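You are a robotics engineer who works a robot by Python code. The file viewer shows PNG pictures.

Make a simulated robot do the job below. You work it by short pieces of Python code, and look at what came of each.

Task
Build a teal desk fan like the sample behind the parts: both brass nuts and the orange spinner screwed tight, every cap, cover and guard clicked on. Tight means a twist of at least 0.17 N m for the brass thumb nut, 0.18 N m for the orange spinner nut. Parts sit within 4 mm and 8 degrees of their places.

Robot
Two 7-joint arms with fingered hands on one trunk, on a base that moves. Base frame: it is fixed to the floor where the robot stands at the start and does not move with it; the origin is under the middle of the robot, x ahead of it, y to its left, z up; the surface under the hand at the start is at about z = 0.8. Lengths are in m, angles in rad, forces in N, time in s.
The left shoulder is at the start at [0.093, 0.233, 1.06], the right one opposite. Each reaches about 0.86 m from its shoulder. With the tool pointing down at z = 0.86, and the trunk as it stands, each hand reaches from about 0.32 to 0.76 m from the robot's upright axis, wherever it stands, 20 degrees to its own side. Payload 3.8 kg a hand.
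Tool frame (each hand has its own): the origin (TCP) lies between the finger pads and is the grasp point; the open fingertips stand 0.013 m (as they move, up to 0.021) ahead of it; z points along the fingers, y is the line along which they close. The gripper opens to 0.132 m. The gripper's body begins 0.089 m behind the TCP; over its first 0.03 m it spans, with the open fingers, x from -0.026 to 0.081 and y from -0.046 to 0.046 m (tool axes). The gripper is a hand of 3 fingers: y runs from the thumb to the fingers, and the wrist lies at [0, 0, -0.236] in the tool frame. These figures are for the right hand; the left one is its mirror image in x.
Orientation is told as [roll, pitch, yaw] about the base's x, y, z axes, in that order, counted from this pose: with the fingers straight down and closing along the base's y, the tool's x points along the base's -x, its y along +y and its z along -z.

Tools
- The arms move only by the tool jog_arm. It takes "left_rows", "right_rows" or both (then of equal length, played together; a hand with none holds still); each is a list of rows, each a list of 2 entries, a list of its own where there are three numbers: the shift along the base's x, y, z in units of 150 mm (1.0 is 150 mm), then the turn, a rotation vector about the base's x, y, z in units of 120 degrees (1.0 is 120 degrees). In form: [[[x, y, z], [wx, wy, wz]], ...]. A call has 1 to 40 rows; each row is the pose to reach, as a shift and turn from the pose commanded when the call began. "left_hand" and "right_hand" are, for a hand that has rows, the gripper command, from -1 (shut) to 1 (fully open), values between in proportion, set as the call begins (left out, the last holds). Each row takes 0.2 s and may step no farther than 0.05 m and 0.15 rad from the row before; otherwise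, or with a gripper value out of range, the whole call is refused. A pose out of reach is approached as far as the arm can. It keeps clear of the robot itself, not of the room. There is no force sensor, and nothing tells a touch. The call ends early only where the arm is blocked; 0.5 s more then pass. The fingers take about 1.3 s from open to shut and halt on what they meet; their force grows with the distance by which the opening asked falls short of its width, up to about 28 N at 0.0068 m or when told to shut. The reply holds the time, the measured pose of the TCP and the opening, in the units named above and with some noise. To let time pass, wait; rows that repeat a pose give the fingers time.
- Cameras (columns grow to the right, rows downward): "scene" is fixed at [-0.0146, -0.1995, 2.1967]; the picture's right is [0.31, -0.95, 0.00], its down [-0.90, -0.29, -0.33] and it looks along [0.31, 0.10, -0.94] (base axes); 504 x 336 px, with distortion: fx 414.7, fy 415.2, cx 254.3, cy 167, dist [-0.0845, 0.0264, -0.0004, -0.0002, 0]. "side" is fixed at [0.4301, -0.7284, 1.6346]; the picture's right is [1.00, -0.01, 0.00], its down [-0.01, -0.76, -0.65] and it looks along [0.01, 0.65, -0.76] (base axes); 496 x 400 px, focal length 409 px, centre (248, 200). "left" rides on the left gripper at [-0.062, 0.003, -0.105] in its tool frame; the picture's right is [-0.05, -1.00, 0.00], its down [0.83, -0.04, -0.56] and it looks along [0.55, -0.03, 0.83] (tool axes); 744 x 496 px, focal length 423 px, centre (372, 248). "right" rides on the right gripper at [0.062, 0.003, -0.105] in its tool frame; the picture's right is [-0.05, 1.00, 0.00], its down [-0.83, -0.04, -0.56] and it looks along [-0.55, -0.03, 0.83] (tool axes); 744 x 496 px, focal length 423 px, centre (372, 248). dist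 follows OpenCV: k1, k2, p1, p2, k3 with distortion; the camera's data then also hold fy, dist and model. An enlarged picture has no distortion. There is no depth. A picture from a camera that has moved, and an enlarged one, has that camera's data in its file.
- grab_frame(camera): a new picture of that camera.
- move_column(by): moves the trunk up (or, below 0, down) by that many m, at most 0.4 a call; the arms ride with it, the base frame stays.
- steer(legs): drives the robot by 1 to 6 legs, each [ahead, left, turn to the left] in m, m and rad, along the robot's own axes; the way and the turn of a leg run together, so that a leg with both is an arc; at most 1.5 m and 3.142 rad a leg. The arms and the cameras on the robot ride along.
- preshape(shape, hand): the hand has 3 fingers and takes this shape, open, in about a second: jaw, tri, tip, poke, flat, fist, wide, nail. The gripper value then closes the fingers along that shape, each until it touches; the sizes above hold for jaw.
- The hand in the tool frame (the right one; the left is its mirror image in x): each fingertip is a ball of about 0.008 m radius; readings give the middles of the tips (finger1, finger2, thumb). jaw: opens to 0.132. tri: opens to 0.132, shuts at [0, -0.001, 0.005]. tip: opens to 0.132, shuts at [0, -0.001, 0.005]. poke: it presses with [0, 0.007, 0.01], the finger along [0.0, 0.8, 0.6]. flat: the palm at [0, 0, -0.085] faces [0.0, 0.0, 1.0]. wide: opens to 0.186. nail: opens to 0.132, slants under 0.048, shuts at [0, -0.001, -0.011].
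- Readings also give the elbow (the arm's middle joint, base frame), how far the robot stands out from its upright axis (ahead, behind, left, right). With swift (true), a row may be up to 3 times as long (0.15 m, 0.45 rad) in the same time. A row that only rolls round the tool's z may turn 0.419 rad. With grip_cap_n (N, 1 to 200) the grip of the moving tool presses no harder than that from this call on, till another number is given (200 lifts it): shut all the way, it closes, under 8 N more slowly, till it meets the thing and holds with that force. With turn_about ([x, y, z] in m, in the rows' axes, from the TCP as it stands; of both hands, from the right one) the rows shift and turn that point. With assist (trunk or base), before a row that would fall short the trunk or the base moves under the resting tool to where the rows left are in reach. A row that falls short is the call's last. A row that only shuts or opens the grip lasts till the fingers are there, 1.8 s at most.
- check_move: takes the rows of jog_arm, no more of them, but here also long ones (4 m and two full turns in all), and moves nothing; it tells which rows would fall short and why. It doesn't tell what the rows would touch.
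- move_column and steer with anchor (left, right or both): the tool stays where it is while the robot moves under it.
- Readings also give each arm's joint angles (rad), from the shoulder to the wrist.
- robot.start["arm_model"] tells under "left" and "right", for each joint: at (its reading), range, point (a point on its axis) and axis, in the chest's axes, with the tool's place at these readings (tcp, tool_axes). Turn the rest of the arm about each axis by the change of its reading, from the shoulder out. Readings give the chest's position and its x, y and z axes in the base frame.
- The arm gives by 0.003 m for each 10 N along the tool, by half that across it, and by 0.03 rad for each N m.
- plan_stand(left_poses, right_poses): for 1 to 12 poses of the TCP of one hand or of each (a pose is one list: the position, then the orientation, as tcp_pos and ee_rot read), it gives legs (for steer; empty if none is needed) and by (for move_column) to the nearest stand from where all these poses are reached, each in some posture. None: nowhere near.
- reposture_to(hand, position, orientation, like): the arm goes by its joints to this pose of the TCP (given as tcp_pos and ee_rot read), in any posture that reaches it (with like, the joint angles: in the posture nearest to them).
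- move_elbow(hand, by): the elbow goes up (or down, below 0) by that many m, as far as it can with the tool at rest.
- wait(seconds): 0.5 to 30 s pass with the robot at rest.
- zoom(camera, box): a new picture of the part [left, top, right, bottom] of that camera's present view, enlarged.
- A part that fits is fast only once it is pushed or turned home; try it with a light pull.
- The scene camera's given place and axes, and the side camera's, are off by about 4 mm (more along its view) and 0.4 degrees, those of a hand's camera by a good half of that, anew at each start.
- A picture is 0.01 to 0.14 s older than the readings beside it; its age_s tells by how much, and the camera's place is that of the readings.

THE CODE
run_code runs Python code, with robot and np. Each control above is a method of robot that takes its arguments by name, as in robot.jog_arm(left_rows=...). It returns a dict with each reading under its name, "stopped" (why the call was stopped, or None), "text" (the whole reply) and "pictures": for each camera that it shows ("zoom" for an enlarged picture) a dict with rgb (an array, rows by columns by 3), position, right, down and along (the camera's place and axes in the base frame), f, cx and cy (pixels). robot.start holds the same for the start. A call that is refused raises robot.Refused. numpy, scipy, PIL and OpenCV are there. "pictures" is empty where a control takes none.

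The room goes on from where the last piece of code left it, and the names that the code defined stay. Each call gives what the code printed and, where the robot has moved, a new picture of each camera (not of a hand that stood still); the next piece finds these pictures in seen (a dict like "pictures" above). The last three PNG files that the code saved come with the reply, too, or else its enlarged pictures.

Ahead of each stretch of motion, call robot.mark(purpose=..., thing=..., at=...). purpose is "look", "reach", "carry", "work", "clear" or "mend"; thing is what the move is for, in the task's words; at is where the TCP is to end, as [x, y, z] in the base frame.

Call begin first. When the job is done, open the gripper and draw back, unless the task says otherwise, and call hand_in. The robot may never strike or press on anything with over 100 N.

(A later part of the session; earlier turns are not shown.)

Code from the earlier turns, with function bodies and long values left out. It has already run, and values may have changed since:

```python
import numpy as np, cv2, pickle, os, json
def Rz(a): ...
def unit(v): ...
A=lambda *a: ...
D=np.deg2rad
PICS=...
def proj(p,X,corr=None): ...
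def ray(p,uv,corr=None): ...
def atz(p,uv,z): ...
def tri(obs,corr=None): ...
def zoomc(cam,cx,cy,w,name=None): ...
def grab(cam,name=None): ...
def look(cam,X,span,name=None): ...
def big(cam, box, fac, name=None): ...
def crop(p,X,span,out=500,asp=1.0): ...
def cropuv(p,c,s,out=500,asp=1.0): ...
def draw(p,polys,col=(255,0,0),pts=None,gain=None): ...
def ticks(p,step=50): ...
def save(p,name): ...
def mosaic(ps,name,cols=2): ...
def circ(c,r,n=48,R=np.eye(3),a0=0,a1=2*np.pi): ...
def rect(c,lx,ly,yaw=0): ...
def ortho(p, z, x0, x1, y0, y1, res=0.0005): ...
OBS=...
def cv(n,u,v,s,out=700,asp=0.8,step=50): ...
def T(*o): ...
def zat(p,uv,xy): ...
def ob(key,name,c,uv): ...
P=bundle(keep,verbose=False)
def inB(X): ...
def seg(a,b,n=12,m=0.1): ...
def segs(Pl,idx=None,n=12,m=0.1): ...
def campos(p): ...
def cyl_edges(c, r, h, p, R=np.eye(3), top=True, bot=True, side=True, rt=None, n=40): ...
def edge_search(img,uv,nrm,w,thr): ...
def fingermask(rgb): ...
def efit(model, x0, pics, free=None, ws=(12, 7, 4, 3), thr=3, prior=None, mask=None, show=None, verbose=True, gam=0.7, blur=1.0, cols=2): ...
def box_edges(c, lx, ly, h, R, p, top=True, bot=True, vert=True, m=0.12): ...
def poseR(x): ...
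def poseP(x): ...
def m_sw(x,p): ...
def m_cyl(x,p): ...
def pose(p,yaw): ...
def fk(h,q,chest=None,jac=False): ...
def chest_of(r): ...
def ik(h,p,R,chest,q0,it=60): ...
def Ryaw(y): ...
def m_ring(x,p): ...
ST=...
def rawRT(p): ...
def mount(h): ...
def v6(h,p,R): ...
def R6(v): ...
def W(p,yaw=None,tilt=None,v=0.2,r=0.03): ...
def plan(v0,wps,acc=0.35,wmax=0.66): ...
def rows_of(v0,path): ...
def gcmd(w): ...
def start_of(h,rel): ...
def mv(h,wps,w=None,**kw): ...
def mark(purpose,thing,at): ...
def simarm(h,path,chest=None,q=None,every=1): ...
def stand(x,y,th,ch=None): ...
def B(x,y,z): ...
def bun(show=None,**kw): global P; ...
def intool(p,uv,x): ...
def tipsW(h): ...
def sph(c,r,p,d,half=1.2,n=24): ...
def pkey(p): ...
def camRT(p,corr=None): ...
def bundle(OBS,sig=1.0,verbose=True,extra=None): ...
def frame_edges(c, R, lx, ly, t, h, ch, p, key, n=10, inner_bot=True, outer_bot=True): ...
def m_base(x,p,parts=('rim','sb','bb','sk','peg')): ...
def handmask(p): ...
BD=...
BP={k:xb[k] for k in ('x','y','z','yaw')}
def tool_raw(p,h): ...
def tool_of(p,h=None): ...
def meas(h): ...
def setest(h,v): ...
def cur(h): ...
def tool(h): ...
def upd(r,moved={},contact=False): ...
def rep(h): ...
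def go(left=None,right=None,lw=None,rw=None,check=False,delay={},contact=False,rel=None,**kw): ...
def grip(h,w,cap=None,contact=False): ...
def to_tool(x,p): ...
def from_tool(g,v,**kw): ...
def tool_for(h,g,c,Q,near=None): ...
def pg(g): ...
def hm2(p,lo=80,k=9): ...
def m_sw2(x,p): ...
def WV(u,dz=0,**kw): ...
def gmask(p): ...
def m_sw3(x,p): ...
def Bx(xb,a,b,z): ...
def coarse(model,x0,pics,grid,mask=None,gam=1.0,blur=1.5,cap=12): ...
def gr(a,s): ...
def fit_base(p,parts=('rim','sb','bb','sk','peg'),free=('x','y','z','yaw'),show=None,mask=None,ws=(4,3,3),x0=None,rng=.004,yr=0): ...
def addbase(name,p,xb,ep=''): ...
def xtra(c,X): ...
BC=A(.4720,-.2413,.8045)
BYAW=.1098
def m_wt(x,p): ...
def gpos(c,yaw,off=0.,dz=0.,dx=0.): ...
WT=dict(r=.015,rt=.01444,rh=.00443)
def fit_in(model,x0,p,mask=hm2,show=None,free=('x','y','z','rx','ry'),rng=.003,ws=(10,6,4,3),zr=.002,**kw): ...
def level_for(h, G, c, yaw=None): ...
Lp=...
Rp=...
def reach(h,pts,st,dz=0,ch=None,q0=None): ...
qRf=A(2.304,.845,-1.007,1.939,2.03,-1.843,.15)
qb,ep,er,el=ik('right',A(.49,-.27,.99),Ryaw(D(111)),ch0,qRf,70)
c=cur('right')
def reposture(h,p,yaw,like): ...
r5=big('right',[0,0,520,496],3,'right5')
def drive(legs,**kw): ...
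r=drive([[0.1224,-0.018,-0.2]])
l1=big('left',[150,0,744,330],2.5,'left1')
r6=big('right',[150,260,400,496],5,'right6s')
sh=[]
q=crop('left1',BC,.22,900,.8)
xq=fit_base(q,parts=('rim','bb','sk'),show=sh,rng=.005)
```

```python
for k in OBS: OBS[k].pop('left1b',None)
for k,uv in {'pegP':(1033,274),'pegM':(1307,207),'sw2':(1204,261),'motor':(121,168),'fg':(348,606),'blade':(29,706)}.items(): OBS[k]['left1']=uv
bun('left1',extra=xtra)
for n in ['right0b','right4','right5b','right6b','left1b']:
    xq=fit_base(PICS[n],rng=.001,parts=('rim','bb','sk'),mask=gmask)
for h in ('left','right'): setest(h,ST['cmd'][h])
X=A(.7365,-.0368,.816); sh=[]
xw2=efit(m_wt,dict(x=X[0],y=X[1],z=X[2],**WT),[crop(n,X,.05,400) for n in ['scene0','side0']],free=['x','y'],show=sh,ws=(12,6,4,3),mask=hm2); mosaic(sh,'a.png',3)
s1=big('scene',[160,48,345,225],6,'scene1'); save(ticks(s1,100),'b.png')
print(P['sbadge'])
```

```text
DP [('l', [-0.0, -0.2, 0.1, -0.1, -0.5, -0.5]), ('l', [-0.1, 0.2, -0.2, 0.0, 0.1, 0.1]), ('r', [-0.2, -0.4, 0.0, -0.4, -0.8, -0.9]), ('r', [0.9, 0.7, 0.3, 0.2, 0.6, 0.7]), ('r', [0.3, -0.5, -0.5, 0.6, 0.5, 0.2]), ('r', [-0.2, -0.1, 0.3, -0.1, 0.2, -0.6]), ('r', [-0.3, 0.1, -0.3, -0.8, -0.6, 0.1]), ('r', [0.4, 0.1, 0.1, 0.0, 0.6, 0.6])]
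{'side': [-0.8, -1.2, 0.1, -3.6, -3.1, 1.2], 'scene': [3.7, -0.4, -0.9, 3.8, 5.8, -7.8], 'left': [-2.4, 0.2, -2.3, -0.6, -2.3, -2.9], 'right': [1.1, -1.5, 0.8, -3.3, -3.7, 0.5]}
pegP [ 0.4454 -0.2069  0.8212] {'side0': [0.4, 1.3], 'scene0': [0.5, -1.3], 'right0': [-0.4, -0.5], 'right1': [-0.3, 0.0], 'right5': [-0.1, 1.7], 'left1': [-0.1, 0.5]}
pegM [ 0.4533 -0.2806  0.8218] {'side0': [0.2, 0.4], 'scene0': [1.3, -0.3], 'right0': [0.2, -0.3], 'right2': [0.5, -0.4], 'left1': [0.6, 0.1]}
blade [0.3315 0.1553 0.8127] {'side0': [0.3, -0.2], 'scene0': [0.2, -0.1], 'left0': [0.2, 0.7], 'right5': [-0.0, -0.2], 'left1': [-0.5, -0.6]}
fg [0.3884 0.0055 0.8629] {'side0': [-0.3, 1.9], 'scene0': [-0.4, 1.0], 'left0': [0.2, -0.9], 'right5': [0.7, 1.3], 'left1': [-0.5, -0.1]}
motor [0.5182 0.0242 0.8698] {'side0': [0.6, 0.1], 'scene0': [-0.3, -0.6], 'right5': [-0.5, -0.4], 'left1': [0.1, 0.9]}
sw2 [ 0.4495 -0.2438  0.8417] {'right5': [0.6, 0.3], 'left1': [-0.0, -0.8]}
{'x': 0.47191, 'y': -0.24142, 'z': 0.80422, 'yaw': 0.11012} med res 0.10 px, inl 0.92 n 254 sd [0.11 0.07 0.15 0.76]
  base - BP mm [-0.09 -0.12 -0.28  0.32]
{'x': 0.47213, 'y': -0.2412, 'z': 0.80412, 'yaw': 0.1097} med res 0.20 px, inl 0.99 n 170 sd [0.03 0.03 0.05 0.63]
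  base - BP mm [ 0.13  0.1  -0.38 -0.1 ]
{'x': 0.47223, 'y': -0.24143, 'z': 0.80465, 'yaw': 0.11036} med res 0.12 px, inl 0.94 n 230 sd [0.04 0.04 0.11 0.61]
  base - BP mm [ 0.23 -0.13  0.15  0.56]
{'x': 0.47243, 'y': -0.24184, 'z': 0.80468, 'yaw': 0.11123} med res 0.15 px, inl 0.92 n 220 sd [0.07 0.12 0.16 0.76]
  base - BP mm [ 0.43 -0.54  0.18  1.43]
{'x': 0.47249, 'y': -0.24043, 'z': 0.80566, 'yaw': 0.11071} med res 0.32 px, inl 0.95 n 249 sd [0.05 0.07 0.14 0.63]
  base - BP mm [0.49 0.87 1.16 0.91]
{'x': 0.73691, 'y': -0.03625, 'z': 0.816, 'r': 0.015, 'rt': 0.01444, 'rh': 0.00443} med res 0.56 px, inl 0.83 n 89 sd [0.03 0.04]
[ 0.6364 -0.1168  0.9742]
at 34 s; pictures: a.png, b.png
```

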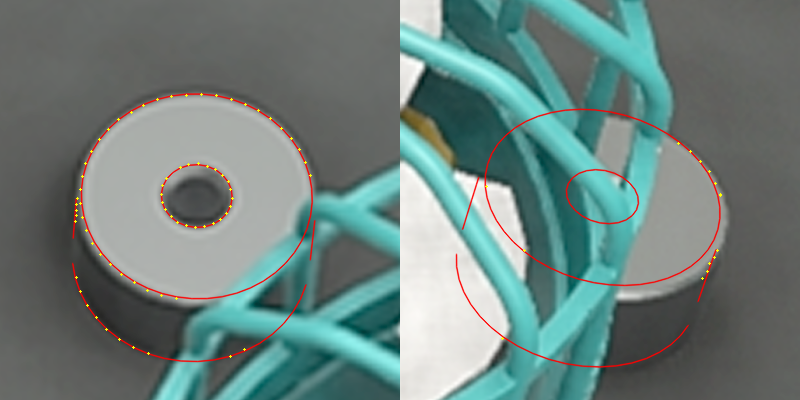

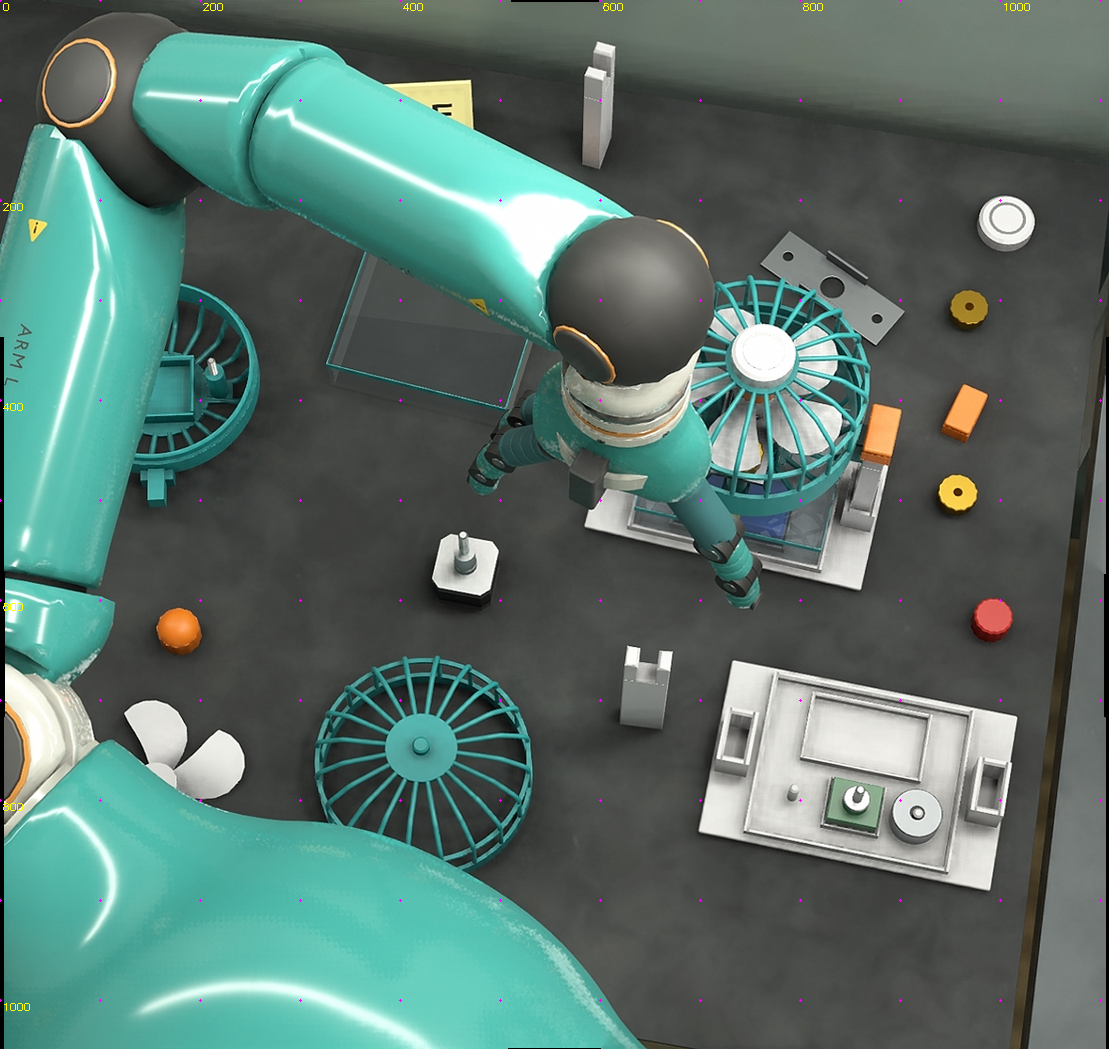

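```python
yw=D(27); g=gpos(poseP(xw2),yw,.0012,.0014); print(g)
wps=[W(np.r_[g[:2]+A(.004,.004),1.02],yw,(0,0),r=.035),W(g+A(0,0,.05),v=.15),W(g,v=.06)]
pa=mv('left',wps,check=True)
print(mv('left',wps+[W(np.r_[g[:2],1.015]),W(B(-.023,.037,1.01),D(96)),W(B(-.023,.037,.845))][:1],check=True)['left'].shape)
```

```text
[ 0.7375 -0.0373  0.8174]
17 rows: every row is in reach
left fingertips at the last pose, as now bent (base frame): [[0.714, 0.034, 0.813], [0.693, 0.023, 0.813], [0.771, -0.104, 0.814]]
22 rows: every row is in reach
left fingertips at the last pose, as now bent (base frame): [[0.714, 0.034, 1.011], [0.693, 0.023, 1.011], [0.771, -0.104, 1.012]]
(22, 6)
at 34 s; pictures: scene, side
```

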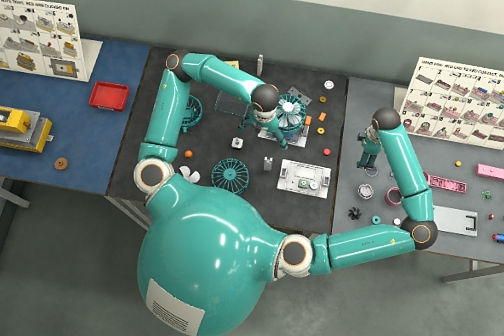

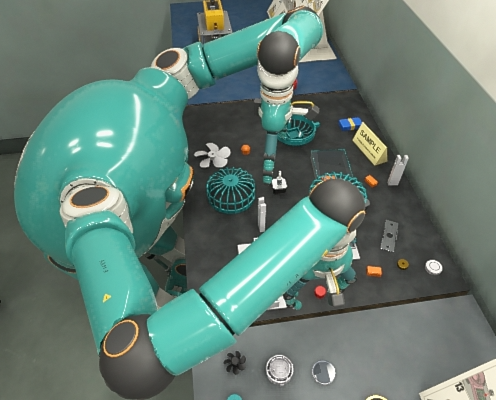

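```python
mark('reach','grey weight',g)
mv('left',[W(np.r_[g[:2]+A(.004,.004),1.02],yw,(0,0),r=.035),W(g+A(0,0,.09),v=.15)],0.048)
l2=big('left',[100,0,744,496],2,'left2'); save(ticks(l2,100),'a.png')
save(big('side',[300,120,440,260],4),'b.png')
```

```text
t 36.8 left p [ 0.738 -0.037  0.908] yaw 26.95 tilt [ 0.17 -0.11] | meas-cmd mm [1.  0.5 1. ] deg [-0.08  0.29 -0.19] | w 0.0471 tips [[-0.0124, 0.0314, 0.0044], [0.0119, 0.0318, 0.0053], [-0.0003, -0.0328, 0.0043]] q [2.183, 0.871, -1.41, 1.271, -1.368, 1.618, -0.019]
at 37 s; pictures: scene, left, side, a.png, b.png
```

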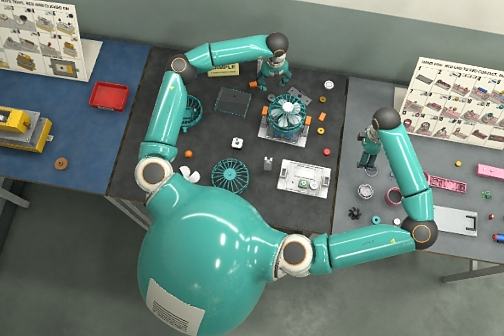

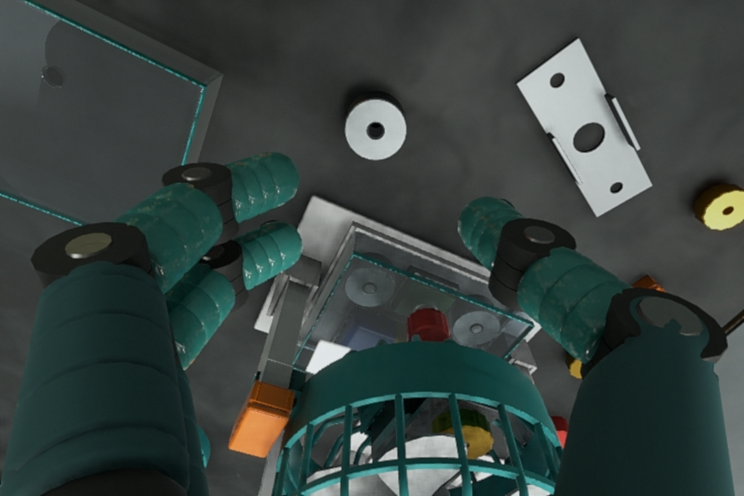

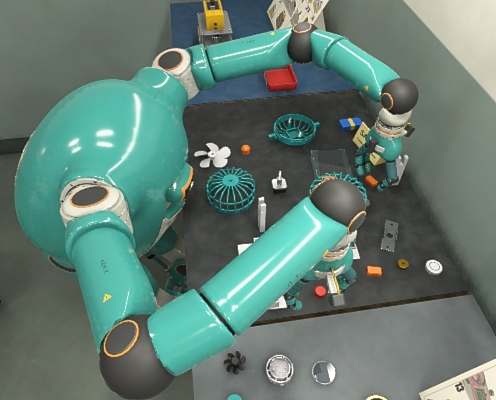

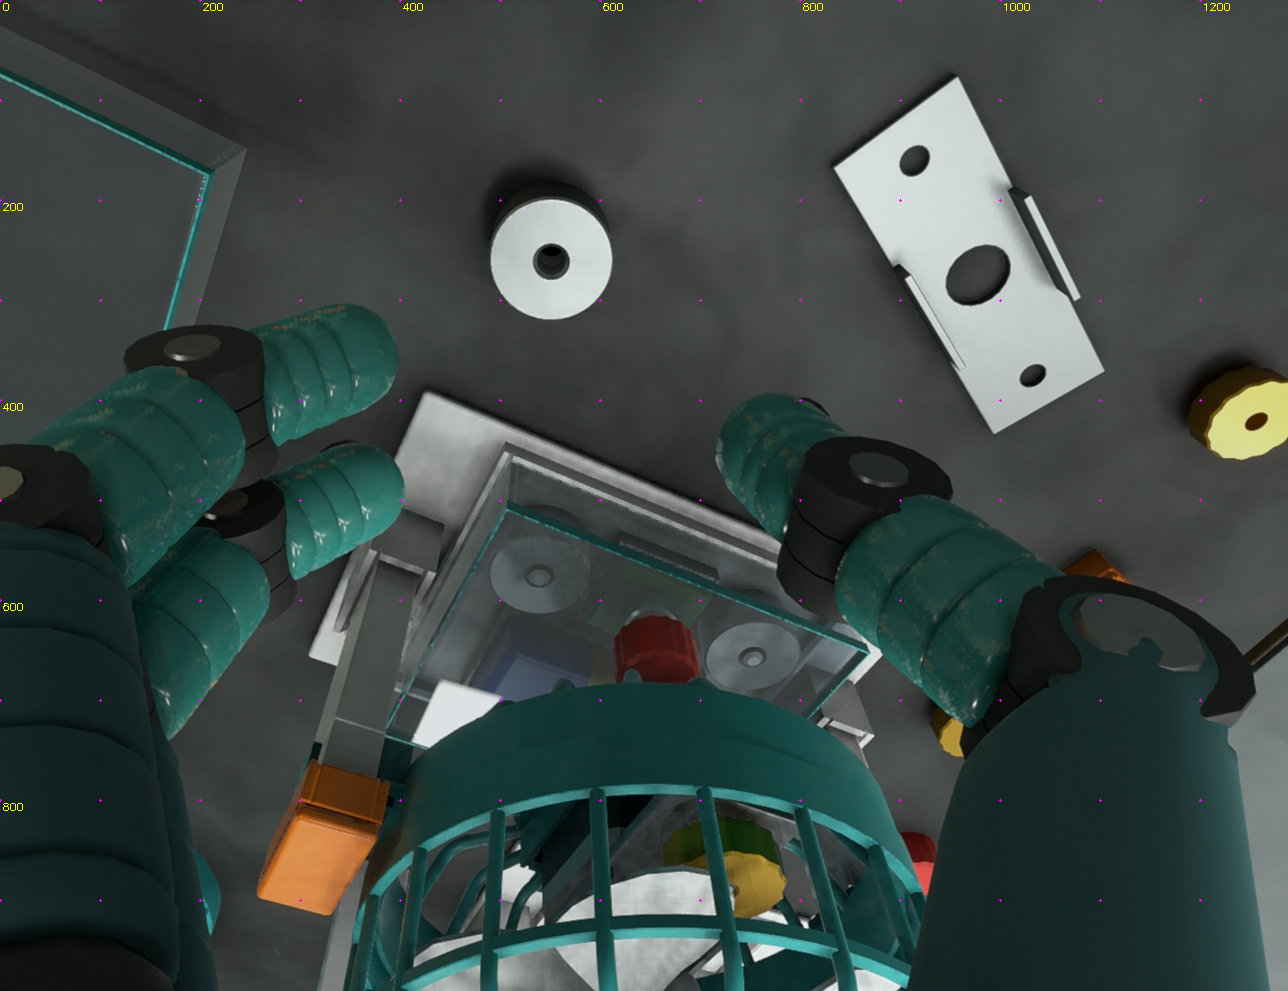

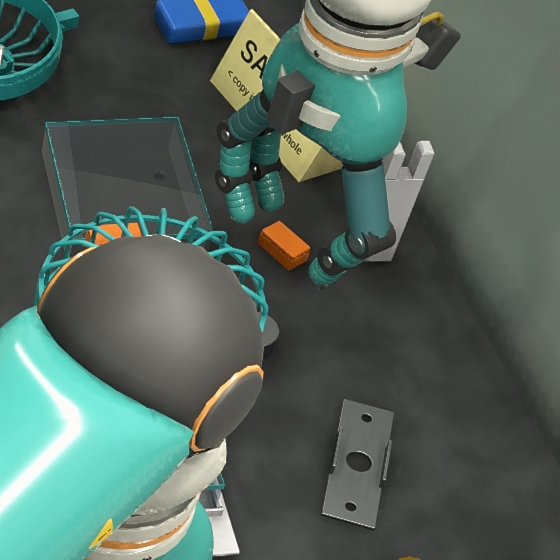

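```python
OBS['w2']={'scene0':(666,297)}
for k,uv in {'w2':(551,261),'brP':(914,160),'brC':(978,274),'brM':(1032,375),'n2':(1256,421)}.items(): OBS[k]['left2']=uv
bun('left2',extra=xtra)
for h in ('left','right'): setest(h,ST['cmd'][h])
xw2=efit(m_wt,dict(xw2),[crop('left2',poseP(xw2),.05,400)],free=['x','y','z'],ws=(12,6,4,3))
g=gpos(np.r_[poseP(xw2)[:2],.816],yw,.0012,.0014); print(g)
mark('reach','grey weight',g)
mv('left',[W(g+A(0,0,.03),yw,(0,0),v=.15),W(g,v=.06)])
grip('left',0,cap=15)
p=look('left',cur('left')[:3],.07)
x=fit_in(m_wt,dict(xw2,rx=0,ry=0,yaw=0),p,show='a.png'); G=to_tool(x,p); pg(G)
```

```text
DP [('l', [0.1, -0.1, 0.1, -0.3, -0.3, -0.4]), ('l', [-0.1, 0.4, -0.3, -0.3, 0.2, 0.4]), ('l', [-0.0, -0.3, 0.1, 0.5, -0.3, -0.4]), ('r', [-0.1, -0.5, 0.1, -0.6, -0.9, -0.8]), ('r', [1.0, 0.8, 0.3, 0.1, 0.7, 0.9]), ('r', [0.2, -0.4, -0.5, 0.5, 0.2, 0.0]), ('r', [-0.2, 0.0, 0.2, -0.2, 0.2, -0.6]), ('r', [-0.3, -0.0, -0.3, -0.5, -0.5, 0.1]), ('r', [0.4, 0.1, 0.2, 0.2, 0.8, 0.5])]
{'side': [-0.8, -0.8, 1.1, -3.1, -3.1, 1.3], 'scene': [3.6, -0.9, 0.7, 3.6, 6.2, -7.4], 'left': [-1.8, 0.1, -2.4, -0.6, -2.9, -3.2], 'right': [1.1, -1.2, 0.5, -3.7, -3.9, 0.8]}
n2 [ 0.7935 -0.2225  0.8123] {'side0': [-0.3, 0.2], 'scene0': [0.4, 0.5], 'right0': [-0.0, 0.7], 'left2': [-0.3, -0.3]}
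brM [ 0.7721 -0.1682  0.8022] {'side0': [-0.1, 0.0], 'scene0': [-0.4, 0.5], 'right0': [-0.0, 0.1], 'left2': [0.2, -0.1]}
brC [ 0.7852 -0.1345  0.8021] {'side0': [0.4, 0.2], 'scene0': [-0.1, -0.2], 'left2': [-0.2, 0.2]}
brP [ 0.7978 -0.1009  0.8023] {'side0': [-0.4, 0.1], 'scene0': [-0.4, -0.1], 'left2': [0.2, -0.0]}
w2 [ 0.7373 -0.0364  0.8148] {'scene0': [-0.1, 0.0], 'left2': [0.1, 0.0]}
{'x': 0.73573, 'y': -0.03726, 'z': 0.81605, 'r': 0.015, 'rt': 0.01444, 'rh': 0.00443} med res 0.33 px, inl 0.98 n 102 sd [0.07 0.05 0.25]
[ 0.7363 -0.0383  0.8174]
t 38.4 left p [ 0.7358 -0.0382  0.8171] yaw 26.96 tilt [-0.15  0.13] | meas-cmd mm [-1.   0.3 -0.8] deg [-0.09 -0.35  0.3 ] | w 0.0471 tips [[-0.0124, 0.0314, 0.0044], [0.0119, 0.0318, 0.0053], [-0.0003, -0.0328, 0.0043]] q [2.054, 0.857, -1.473, 1.326, -1.429, 1.449, 0.009]
t 39.9 left p [ 0.7358 -0.0382  0.8171] yaw 26.96 tilt [-0.15  0.13] | meas-cmd mm [-0.7  0.6 -0.2] deg [-0.05 -0.19  0.18] | w 0.0216 tips [[-0.0125, 0.0201, 0.0064], [0.0125, 0.016, 0.0057], [-0.0003, -0.0217, 0.005]] q [2.054, 0.859, -1.473, 1.328, -1.429, 1.45, 0.009]
{'x': 0.73732, 'y': -0.03722, 'z': 0.81546, 'r': 0.015, 'rt': 0.01444, 'rh': 0.00443, 'rx': 0.00159, 'ry': -0.00472, 'yaw': 0.0} med res 0.14 px, inl 0.99 n 87 sd [0.05 0.04 0.12 3.28 2.59]
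in hand mm [-1.76  0.2   1.6 ] axis tilt deg [ 0.47 -0.03] x-axis [-0.8913 -0.4534 -0.007 ]
at 40 s; pictures: scene, left, side, a.png
```

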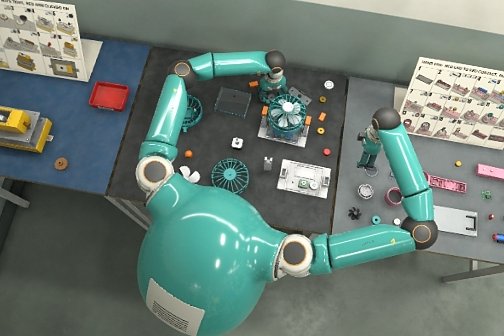

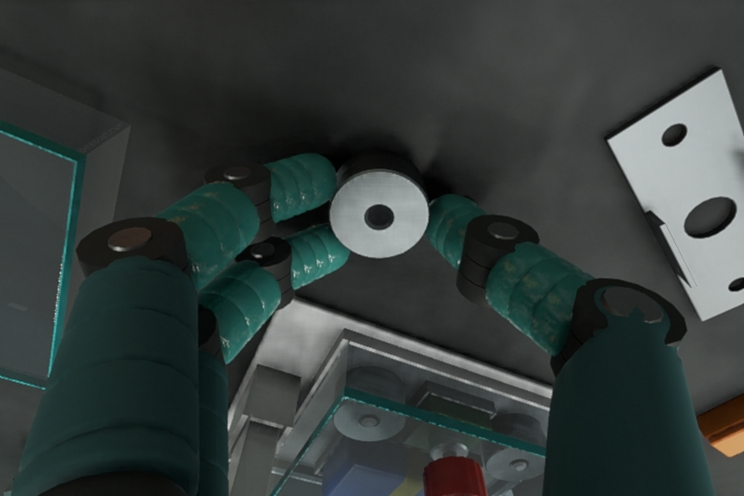

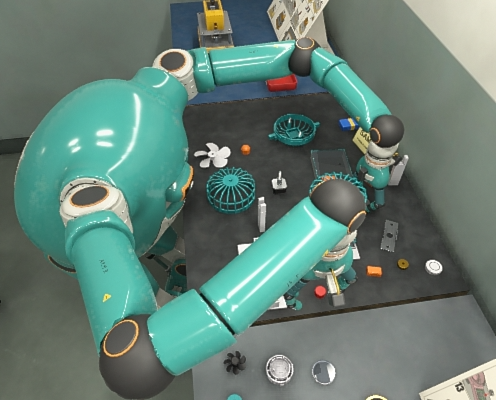

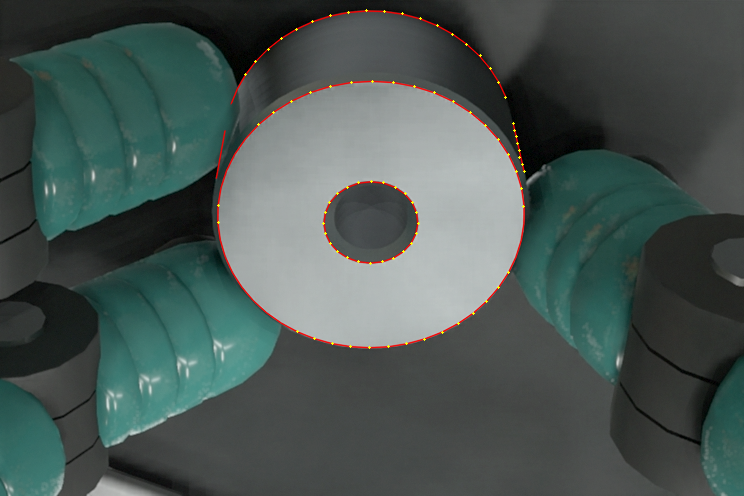

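```python
yw=BYAW+np.pi/2
v=np.r_[B(-.023,.037,.8445)-Ryaw(yw)@G[0],yw,0,0]; c=cur('left')
wps=[W(c[:3]+A(0,.003,.195),v=.2,r=.035),W(np.r_[v[:2]+A(.015,0),1.01],yw,(0,0),r=.06),WV(v,.03,v=.18),WV(v,v=.06)]
pa=mv('left',wps,check=True)
mark('carry','grey weight',v)
mv('left',wps)
sh=[]
pb=big('left',[100,20,560,420],2); xb=fit_base(pb,show=sh,parts=('rim','bb','sk'))
p=look('left',cur('left')[:3],.06); x=fit_in(m_wt,from_tool(G,cur('left'),**WT),p,show=sh); G=to_tool(x,p); pg(G)
mosaic(sh,'a.png'); print('bottom - peg',(poseP(x)-poseR(x)[:,2]*.016-Bx(xb,-.023,.037,.018))*1000)
ps=look('right',poseP(x),.12); save(draw(ps,m_wt(x,ps)+m_base(xb,ps)),'b.png')
```

```text
21 rows: every row is in reach
left fingertips at the last pose, as now bent (base frame): [[0.424, -0.199, 0.841], [0.431, -0.223, 0.841], [0.467, -0.207, 0.842]]
t 44.5 left p [ 0.4458 -0.2087  0.8467] yaw 96.33 tilt [0.1  0.08] | meas-cmd mm [0.6 0.  1. ] deg [0.06 0.17 0.13] | w 0.0216 tips [[-0.0121, 0.0201, 0.0043], [0.0115, 0.0161, 0.0052], [0.0002, -0.0195, 0.004]] q [2.443, 0.436, -1.611, 1.798, -1.251, 1.244, 2.107]
{'x': 0.47275, 'y': -0.24342, 'z': 0.80366, 'yaw': 0.11213} med res 0.70 px, inl 0.80 n 222 sd [0.06 0.05 0.09 0.73]
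  base - BP mm [ 0.75 -2.12 -0.84  2.33]
{'x': 0.44417, 'y': -0.20702, 'z': 0.84574, 'yaw': 1.21064, 'rx': -0.01225, 'ry': -0.02822, 'r': 0.015, 'rt': 0.01444, 'rh': 0.00443} med res 0.35 px, inl 0.97 n 71 sd [0.03 0.06 0.13 2.77 3.37]
in hand mm [-1.9   1.46  0.99] axis tilt deg [-0.99  1.6 ] x-axis [-0.8913 -0.4534  0.0027]
bottom - peg [-1.1354  2.0075  8.0841]
at 45 s; pictures: scene, left, side, a.png, b.png
```

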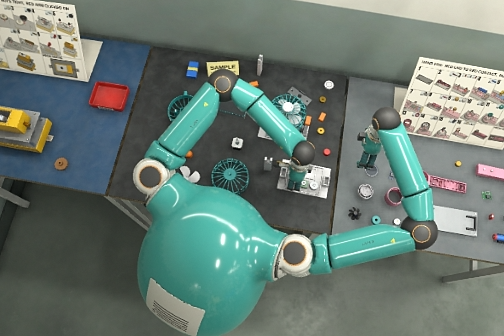

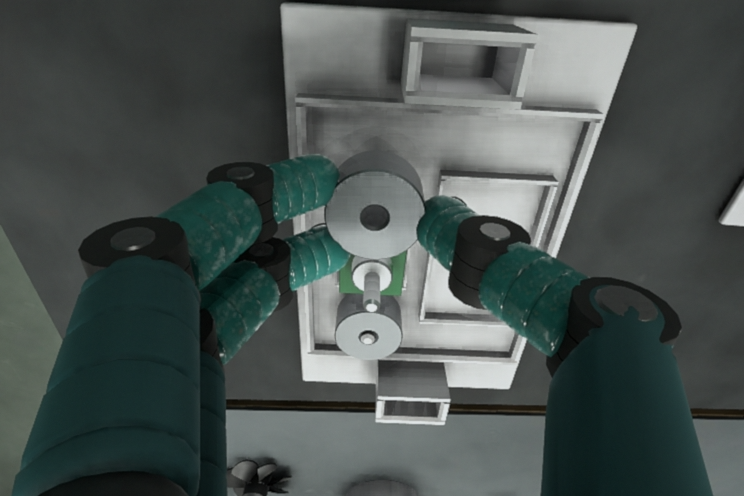

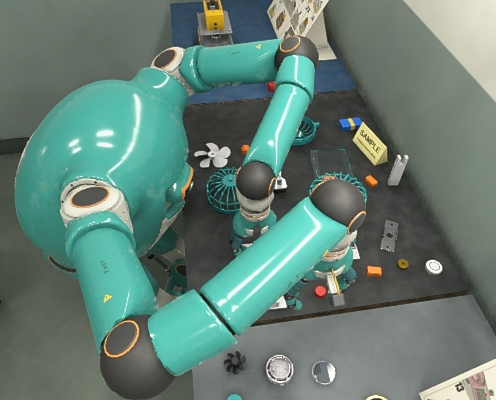

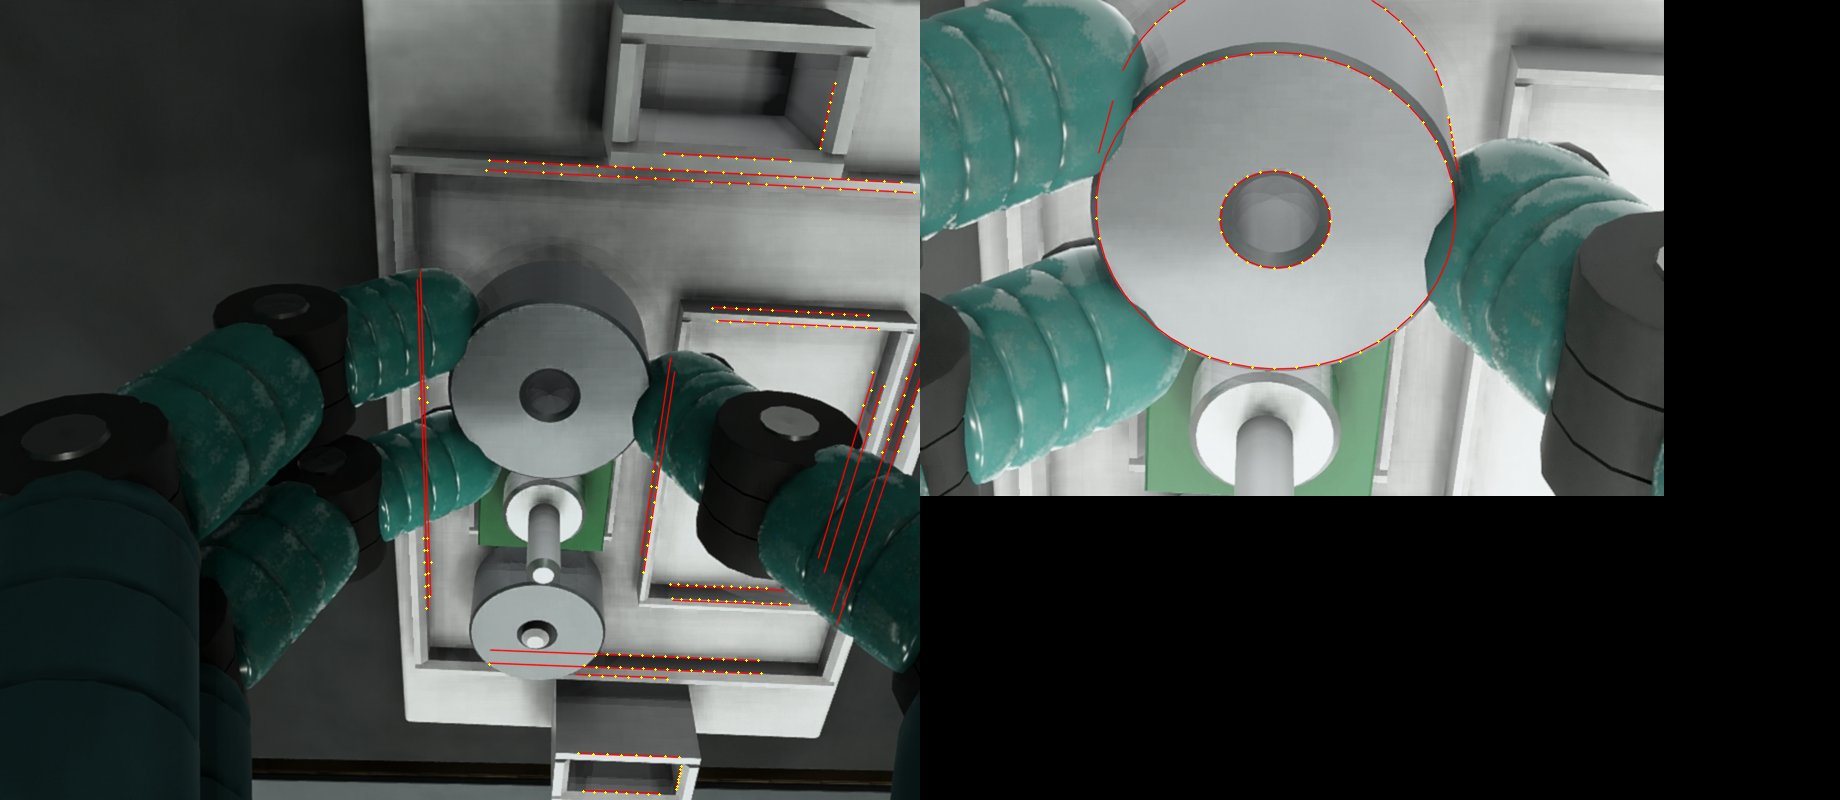

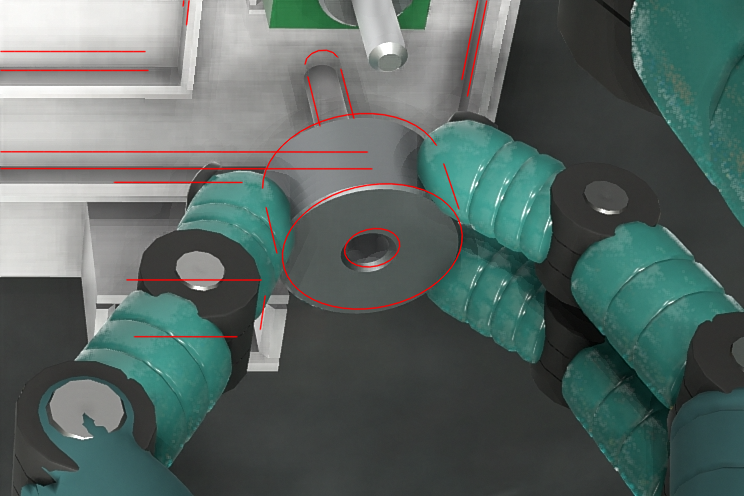

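```python
lib=r'''
_camRT0=camRT if '_camRT0' not in globals() else _camRT0
def camRT(p,corr=None):
    R,t=_camRT0(p,corr)
    if 'T' in p and corr is None: return p['T'][0]@R,p['T'][0]@t+p['T'][1]
    return R,t
def regT(xb,ref):
    Q=poseR(ref)@poseR(xb).T; return Q,poseP(ref)-Q@poseP(xb)
def reg(p,T): q=dict(p); q['T']=T; q.pop('_vis',None); return q
def corr_to(h,x,c,Q,u=None):
    u=cur(h) if u is None else u; dR=Q@poseR(x).T; v=v6(h,np.asarray(c)+dR@(u[:3]-poseP(x)),dR@R6(u)); v[3]+=2*np.pi*np.round((u[3]-v[3])/(2*np.pi)); return v
_m_base0=m_base if '_m_base0' not in globals() else _m_base0
def m_base(x,p,parts=('rim','sb','bb','sk','peg')):
    o=_m_base0(x,p,parts); R=poseR(x); c=poseP(x); g=lambda k: x.get(k,BD[k])
    if 'out' in parts: o+=segs(c+rect(A(0,0,g('oz')),g('olx'),g('oly'))@R.T,n=30,m=.03)
    if 'shaft' in parts: o+=[circ(c+R@A(-.023,0,.0376),.00184,20,R)]
    return o
def cmask(p):
    h=cv2.cvtColor(cv2.GaussianBlur(p['rgb'],(0,0),1.5),cv2.COLOR_RGB2HSV); m=((h[...,1]>70)&(h[...,2]>25)).astype(np.uint8)
    return cv2.dilate(cv2.morphologyEx(m,cv2.MORPH_OPEN,np.ones((7,7))),np.ones((11,11)))>0
def fit_base(p,parts=('rim','bb','sk','out'),free=('x','y','z','yaw'),show=None,mask=None,ws=(5,4,3,3),x0=None,rng=.004,yr=0):
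    ps=p if isinstance(p,list) else [p]; m=lambda x,p:m_base(x,p,parts); mask=mask or cmask
    g=dict(x=gr(rng,.0002),y=gr(rng,.0002),z=gr(.0015,.0005) if 'z' in free else [0.])
    if yr: g['yaw']=gr(yr,.008)
    x=coarse(m,dict(x0 or BP),ps,g,mask,gam=1.0,cap=14,blur=2.0)
    x=efit(m,x,ps,free=list(free),ws=ws,mask=mask,show=show,gam=1.0,thr=2,prior=dict(z=.001))
    print('  base - BP mm',np.round(np.array([x[k]-BP[k] for k in BP])*1000,2)); return x
'''
open('lib9.py','w').write(lib); exec(lib)
BD.update(oz=-.001,olx=.112,oly=.176)
xo=efit(lambda x,p:m_base(x,p,('out',)),dict(BP,oz=-.001,olx=.112,oly=.176),[PICS[n] for n in ['right0b','right4','right5b','right6b','right1b']],free=['oz','olx','oly'],mask=cmask,ws=(8,5,3),gam=1)
BD.update({k:xo[k] for k in ('oz','olx','oly')})
sh=[]
xb=fit_base(pb,show=sh,parts=('rim','bb','sk','out','shaft'))
pr=look('right',BC,.22); xr=fit_base(pr,show=sh,parts=('rim','bb','sk','out','shaft'))
pl=reg(look('left',cur('left')[:3],.07),regT(xb,BP)); pr2=reg(look('right',poseP(x),.09),regT(xr,BP))
x=fit_in(m_wt,x,pl,rng=.003); x1=efit(m_wt,x,[pl,pr2],free=['x','y','z','rx','ry'],ws=(8,5,3),mask=hm2,show=sh)
print('bottom - peg',(poseP(x1)-poseR(x1)[:,2]*.016-Bx(BP,-.023,.037,.018))*1000); mosaic(sh,'a.png')
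```

```text
{'x': 0.472, 'y': -0.2413, 'z': 0.8045, 'yaw': 0.1098, 'oz': -0.00046, 'olx': 0.11148, 'oly': 0.17569} med res 0.44 px, inl 0.84 n 351 sd [0.04 0.06 0.08]
{'x': 0.47216, 'y': -0.24144, 'z': 0.80535, 'yaw': 0.11193} med res 0.36 px, inl 0.95 n 285 sd [0.04 0.04 0.06 0.7 ]
  base - BP mm [ 0.16 -0.14  0.85  2.13]
{'x': 0.47262, 'y': -0.24107, 'z': 0.80503, 'yaw': 0.11092} med res 0.20 px, inl 0.90 n 278 sd [0.05 0.11 0.16 0.66]
  base - BP mm [0.62 0.23 0.53 1.12]
{'x': 0.44408, 'y': -0.20681, 'z': 0.84491, 'yaw': 1.21064, 'rx': -0.01147, 'ry': -0.02713, 'r': 0.015, 'rt': 0.01444, 'rh': 0.00443} med res 0.27 px, inl 0.99 n 79 sd [0.03 0.06 0.14 2.5  3.52]
{'x': 0.44401, 'y': -0.20649, 'z': 0.8456, 'yaw': 1.21064, 'rx': -0.0161, 'ry': -0.0245, 'r': 0.015, 'rt': 0.01444, 'rh': 0.00443} med res 0.43 px, inl 0.92 n 143 sd [0.03 0.02 0.03 2.43 3.46]
bottom - peg [-0.6795  0.2948  7.1059]
at 45 s; pictures: a.png
```

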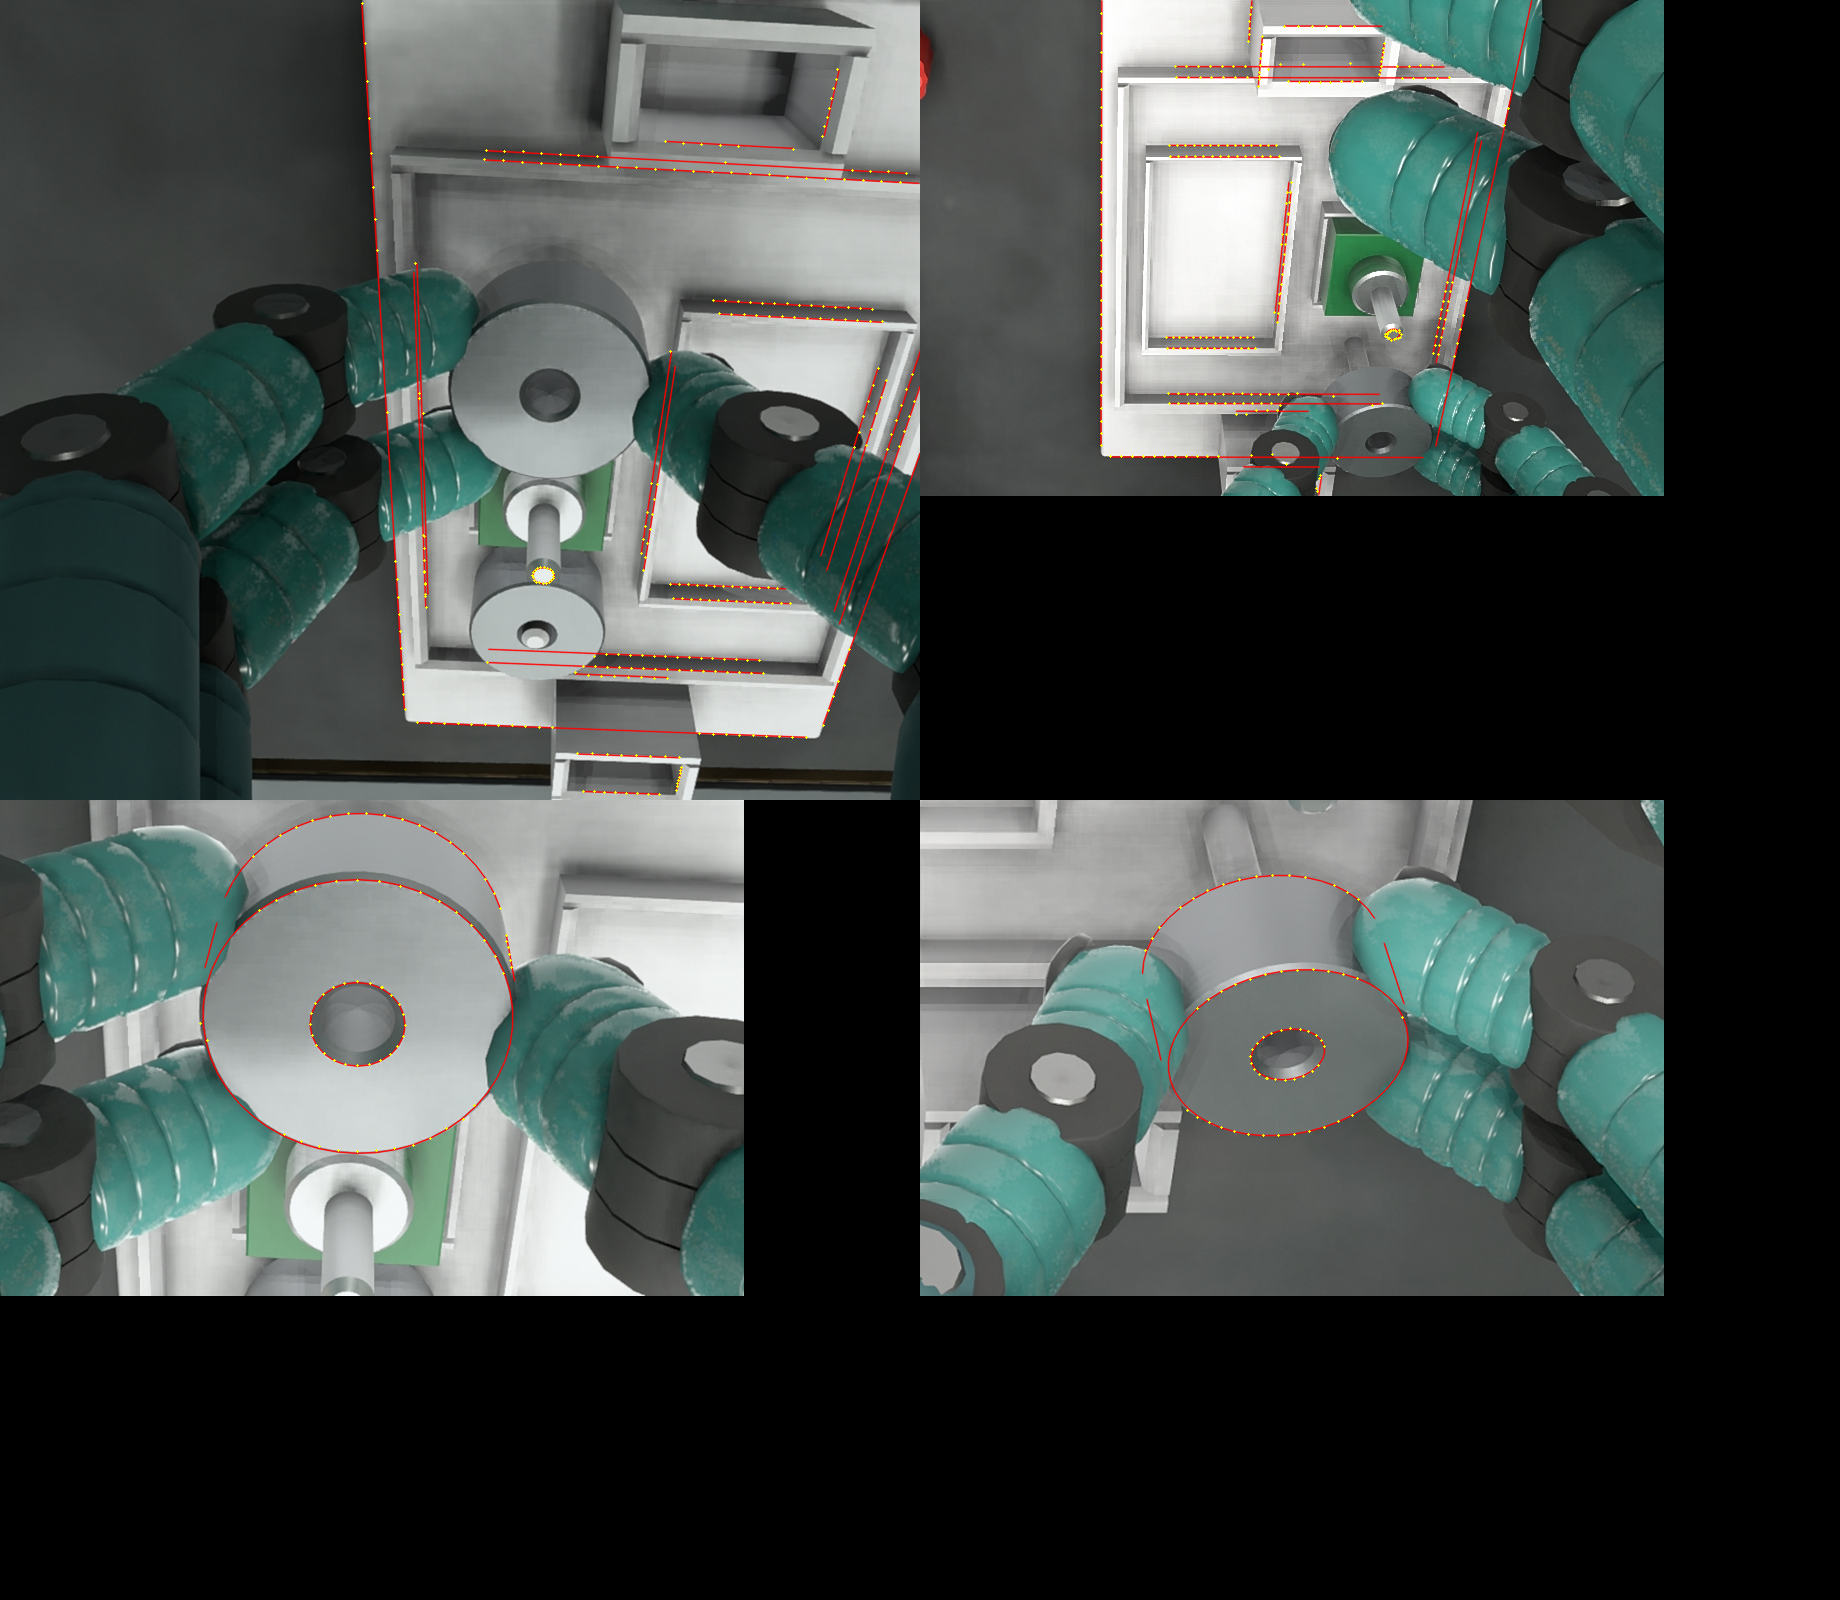

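```python
addbase('left3b',pb,xb)
v=corr_to('left',x1,Bx(BP,-.023,.037,.016+.0018),Rz(x1['yaw'])); print(v)
mark('carry','grey weight',v)
mv('left',[WV(v,.019,v=.02,r=.001),WV(v,v=.03)])
p=look('left',cur('left')[:3],.06); x=fit_in(m_wt,from_tool(G,cur('left'),**WT),p); pg(to_tool(x,p)); save(p,'a.png')
```

```text
[ 0.4469 -0.2093  0.8233  1.6812  0.0179  0.0259]
t 45.8 left p [ 0.4468 -0.2096  0.8235] yaw 96.30 tilt [1.07 1.41] | meas-cmd mm [-0.4 -0.9  0.5] deg [-0.09  0.17 -0.27] | w 0.0216 tips [[-0.0121, 0.0201, 0.0043], [0.0115, 0.0161, 0.0052], [0.0002, -0.0195, 0.004]] q [2.421, 0.408, -1.653, 1.772, -1.255, 1.215, 2.087]
{'x': 0.44512, 'y': -0.20777, 'z': 0.82268, 'yaw': 1.21015, 'rx': 0.00486, 'ry': -0.00616, 'r': 0.015, 'rt': 0.01444, 'rh': 0.00443} med res 0.30 px, inl 1.00 n 71 sd [0.03 0.07 0.14 2.84 3.49]
in hand mm [-1.94  1.48  0.88] axis tilt deg [-0.98  1.67] x-axis [-0.8913 -0.4534  0.0021]
at 46 s; pictures: scene, left, side, a.png
```

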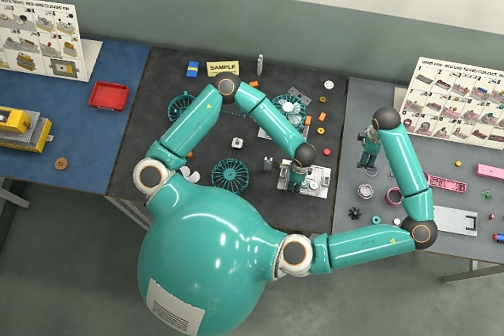

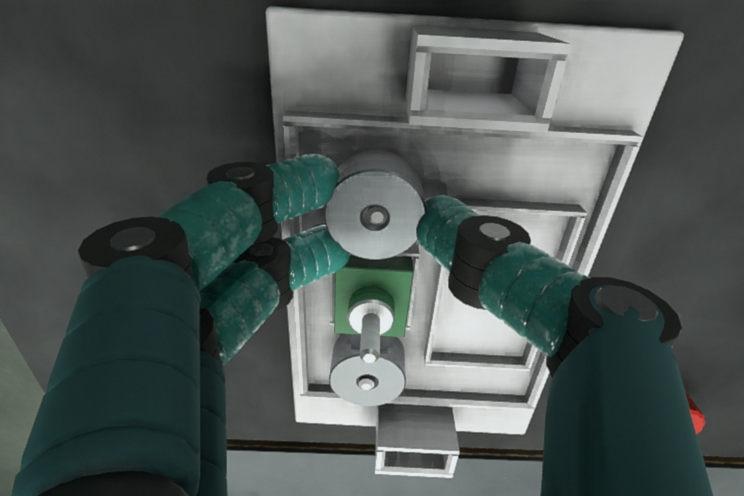

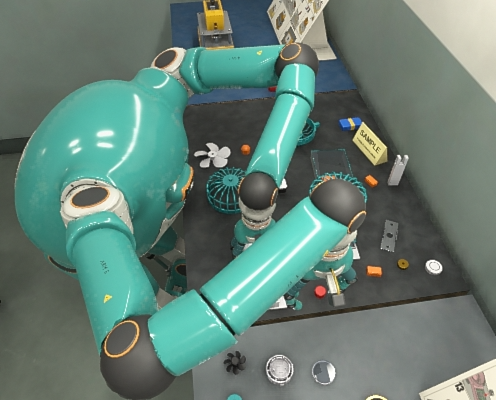

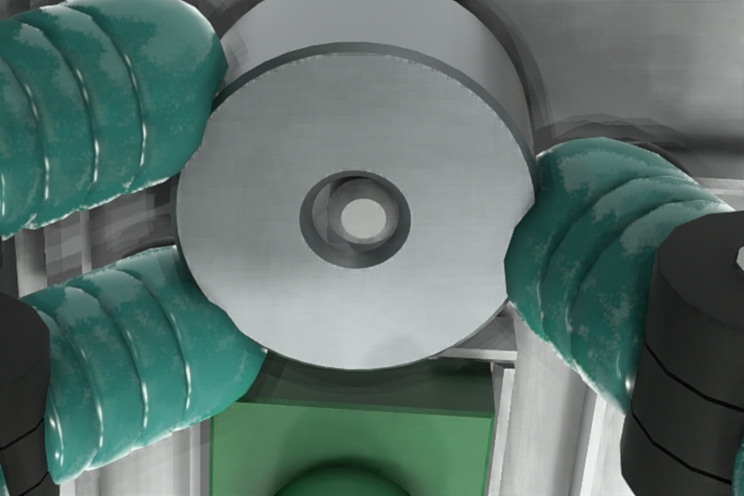

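```python
mark('clear','grey weight',cur('left'))
grip('left',0.029)
lib=r'''
def rbox_sil(c,lx,ly,h,r,R,p,key='rb',n=12,m=.05):
    # c: top centre of a box with edges rounded by r
    cen=c-R[:,2]*h/2; H=A(lx/2-r,ly/2-r,h/2-r); cp=campos(p); o=[]; cand=[]
    for a in range(3):
        b,d=(a+1)%3,(a+2)%3
        for sb in (-1,1):
            for sd in (-1,1):
                mid=cen+R[:,b]*sb*H[b]+R[:,d]*sd*H[d]; nn=unit(np.cross(R[:,a],cp-mid))
                if nn@(R[:,b]*sb+R[:,d]*sd)<0: nn=-nn
                cand.append((mid+r*nn,R[:,a]*H[a],min(nn@R[:,b]*sb,nn@R[:,d]*sd)>0.02,n if a<2 else 5))
    vis=p.setdefault('_vis',{}).setdefault(key,[k[2] for k in cand])
    return [seg(m0-e,m0+e,k,m) for (m0,e,_,k),ok in zip(cand,vis) if ok]
'''
open('lib9.py','a').write(lib); exec(lib)
def m_bat(x,p):
    R=poseR(x); c=poseP(x); o=rbox_sil(c,x['lx'],x['ly'],x['h'],x['r'],R,p)
    o+=[seg(c+R@A(s*x['bw']/2,-x['ly']/2+x['r'],0),c+R@A(s*x['bw']/2,x['ly']/2-x['r'],0),12) for s in (-1,1)]
    return o
X=A(.758,.288,.817); sh=[]
ps=[crop('side0',X,.11,500),crop('scene0',X,.11,500),look('scene',X,.11)]
xbat=coarse(m_bat,dict(x=X[0],y=X[1],z=X[2],yaw=D(9),lx=.068,ly=.038,h=.017,r=.004,bw=.01),ps[:2],dict(x=gr(.003,.0005),y=gr(.003,.0005),z=gr(.002,.001),yaw=gr(.1,.02)))
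xbat=efit(m_bat,xbat,ps[:2],show=sh,ws=(10,6,4,3),prior=dict(r=.001)); mosaic(sh,'a.png')
```

```text
t 47.1 left p [ 0.4468 -0.2096  0.8235] yaw 96.30 tilt [1.07 1.41] | meas-cmd mm [-1.  -0.5 -1. ] deg [-0.1   0.03 -0.09] | w 0.0278 tips [[-0.0111, 0.0228, 0.0064], [0.012, 0.0201, 0.0048], [0.0009, -0.0213, 0.0033]] q [2.419, 0.408, -1.653, 1.772, -1.253, 1.213, 2.087]
{'x': 0.76004, 'y': 0.29054, 'z': 0.81827, 'yaw': 0.18076, 'lx': 0.06848, 'ly': 0.03829, 'h': 0.01885, 'r': 0.00507, 'bw': 0.01112} med res 0.57 px, inl 0.95 n 157 sd [0.09 0.09 0.2  2.68 0.3  0.23 0.32 0.47 0.16]
at 47 s; pictures: scene, left, side, a.png
```

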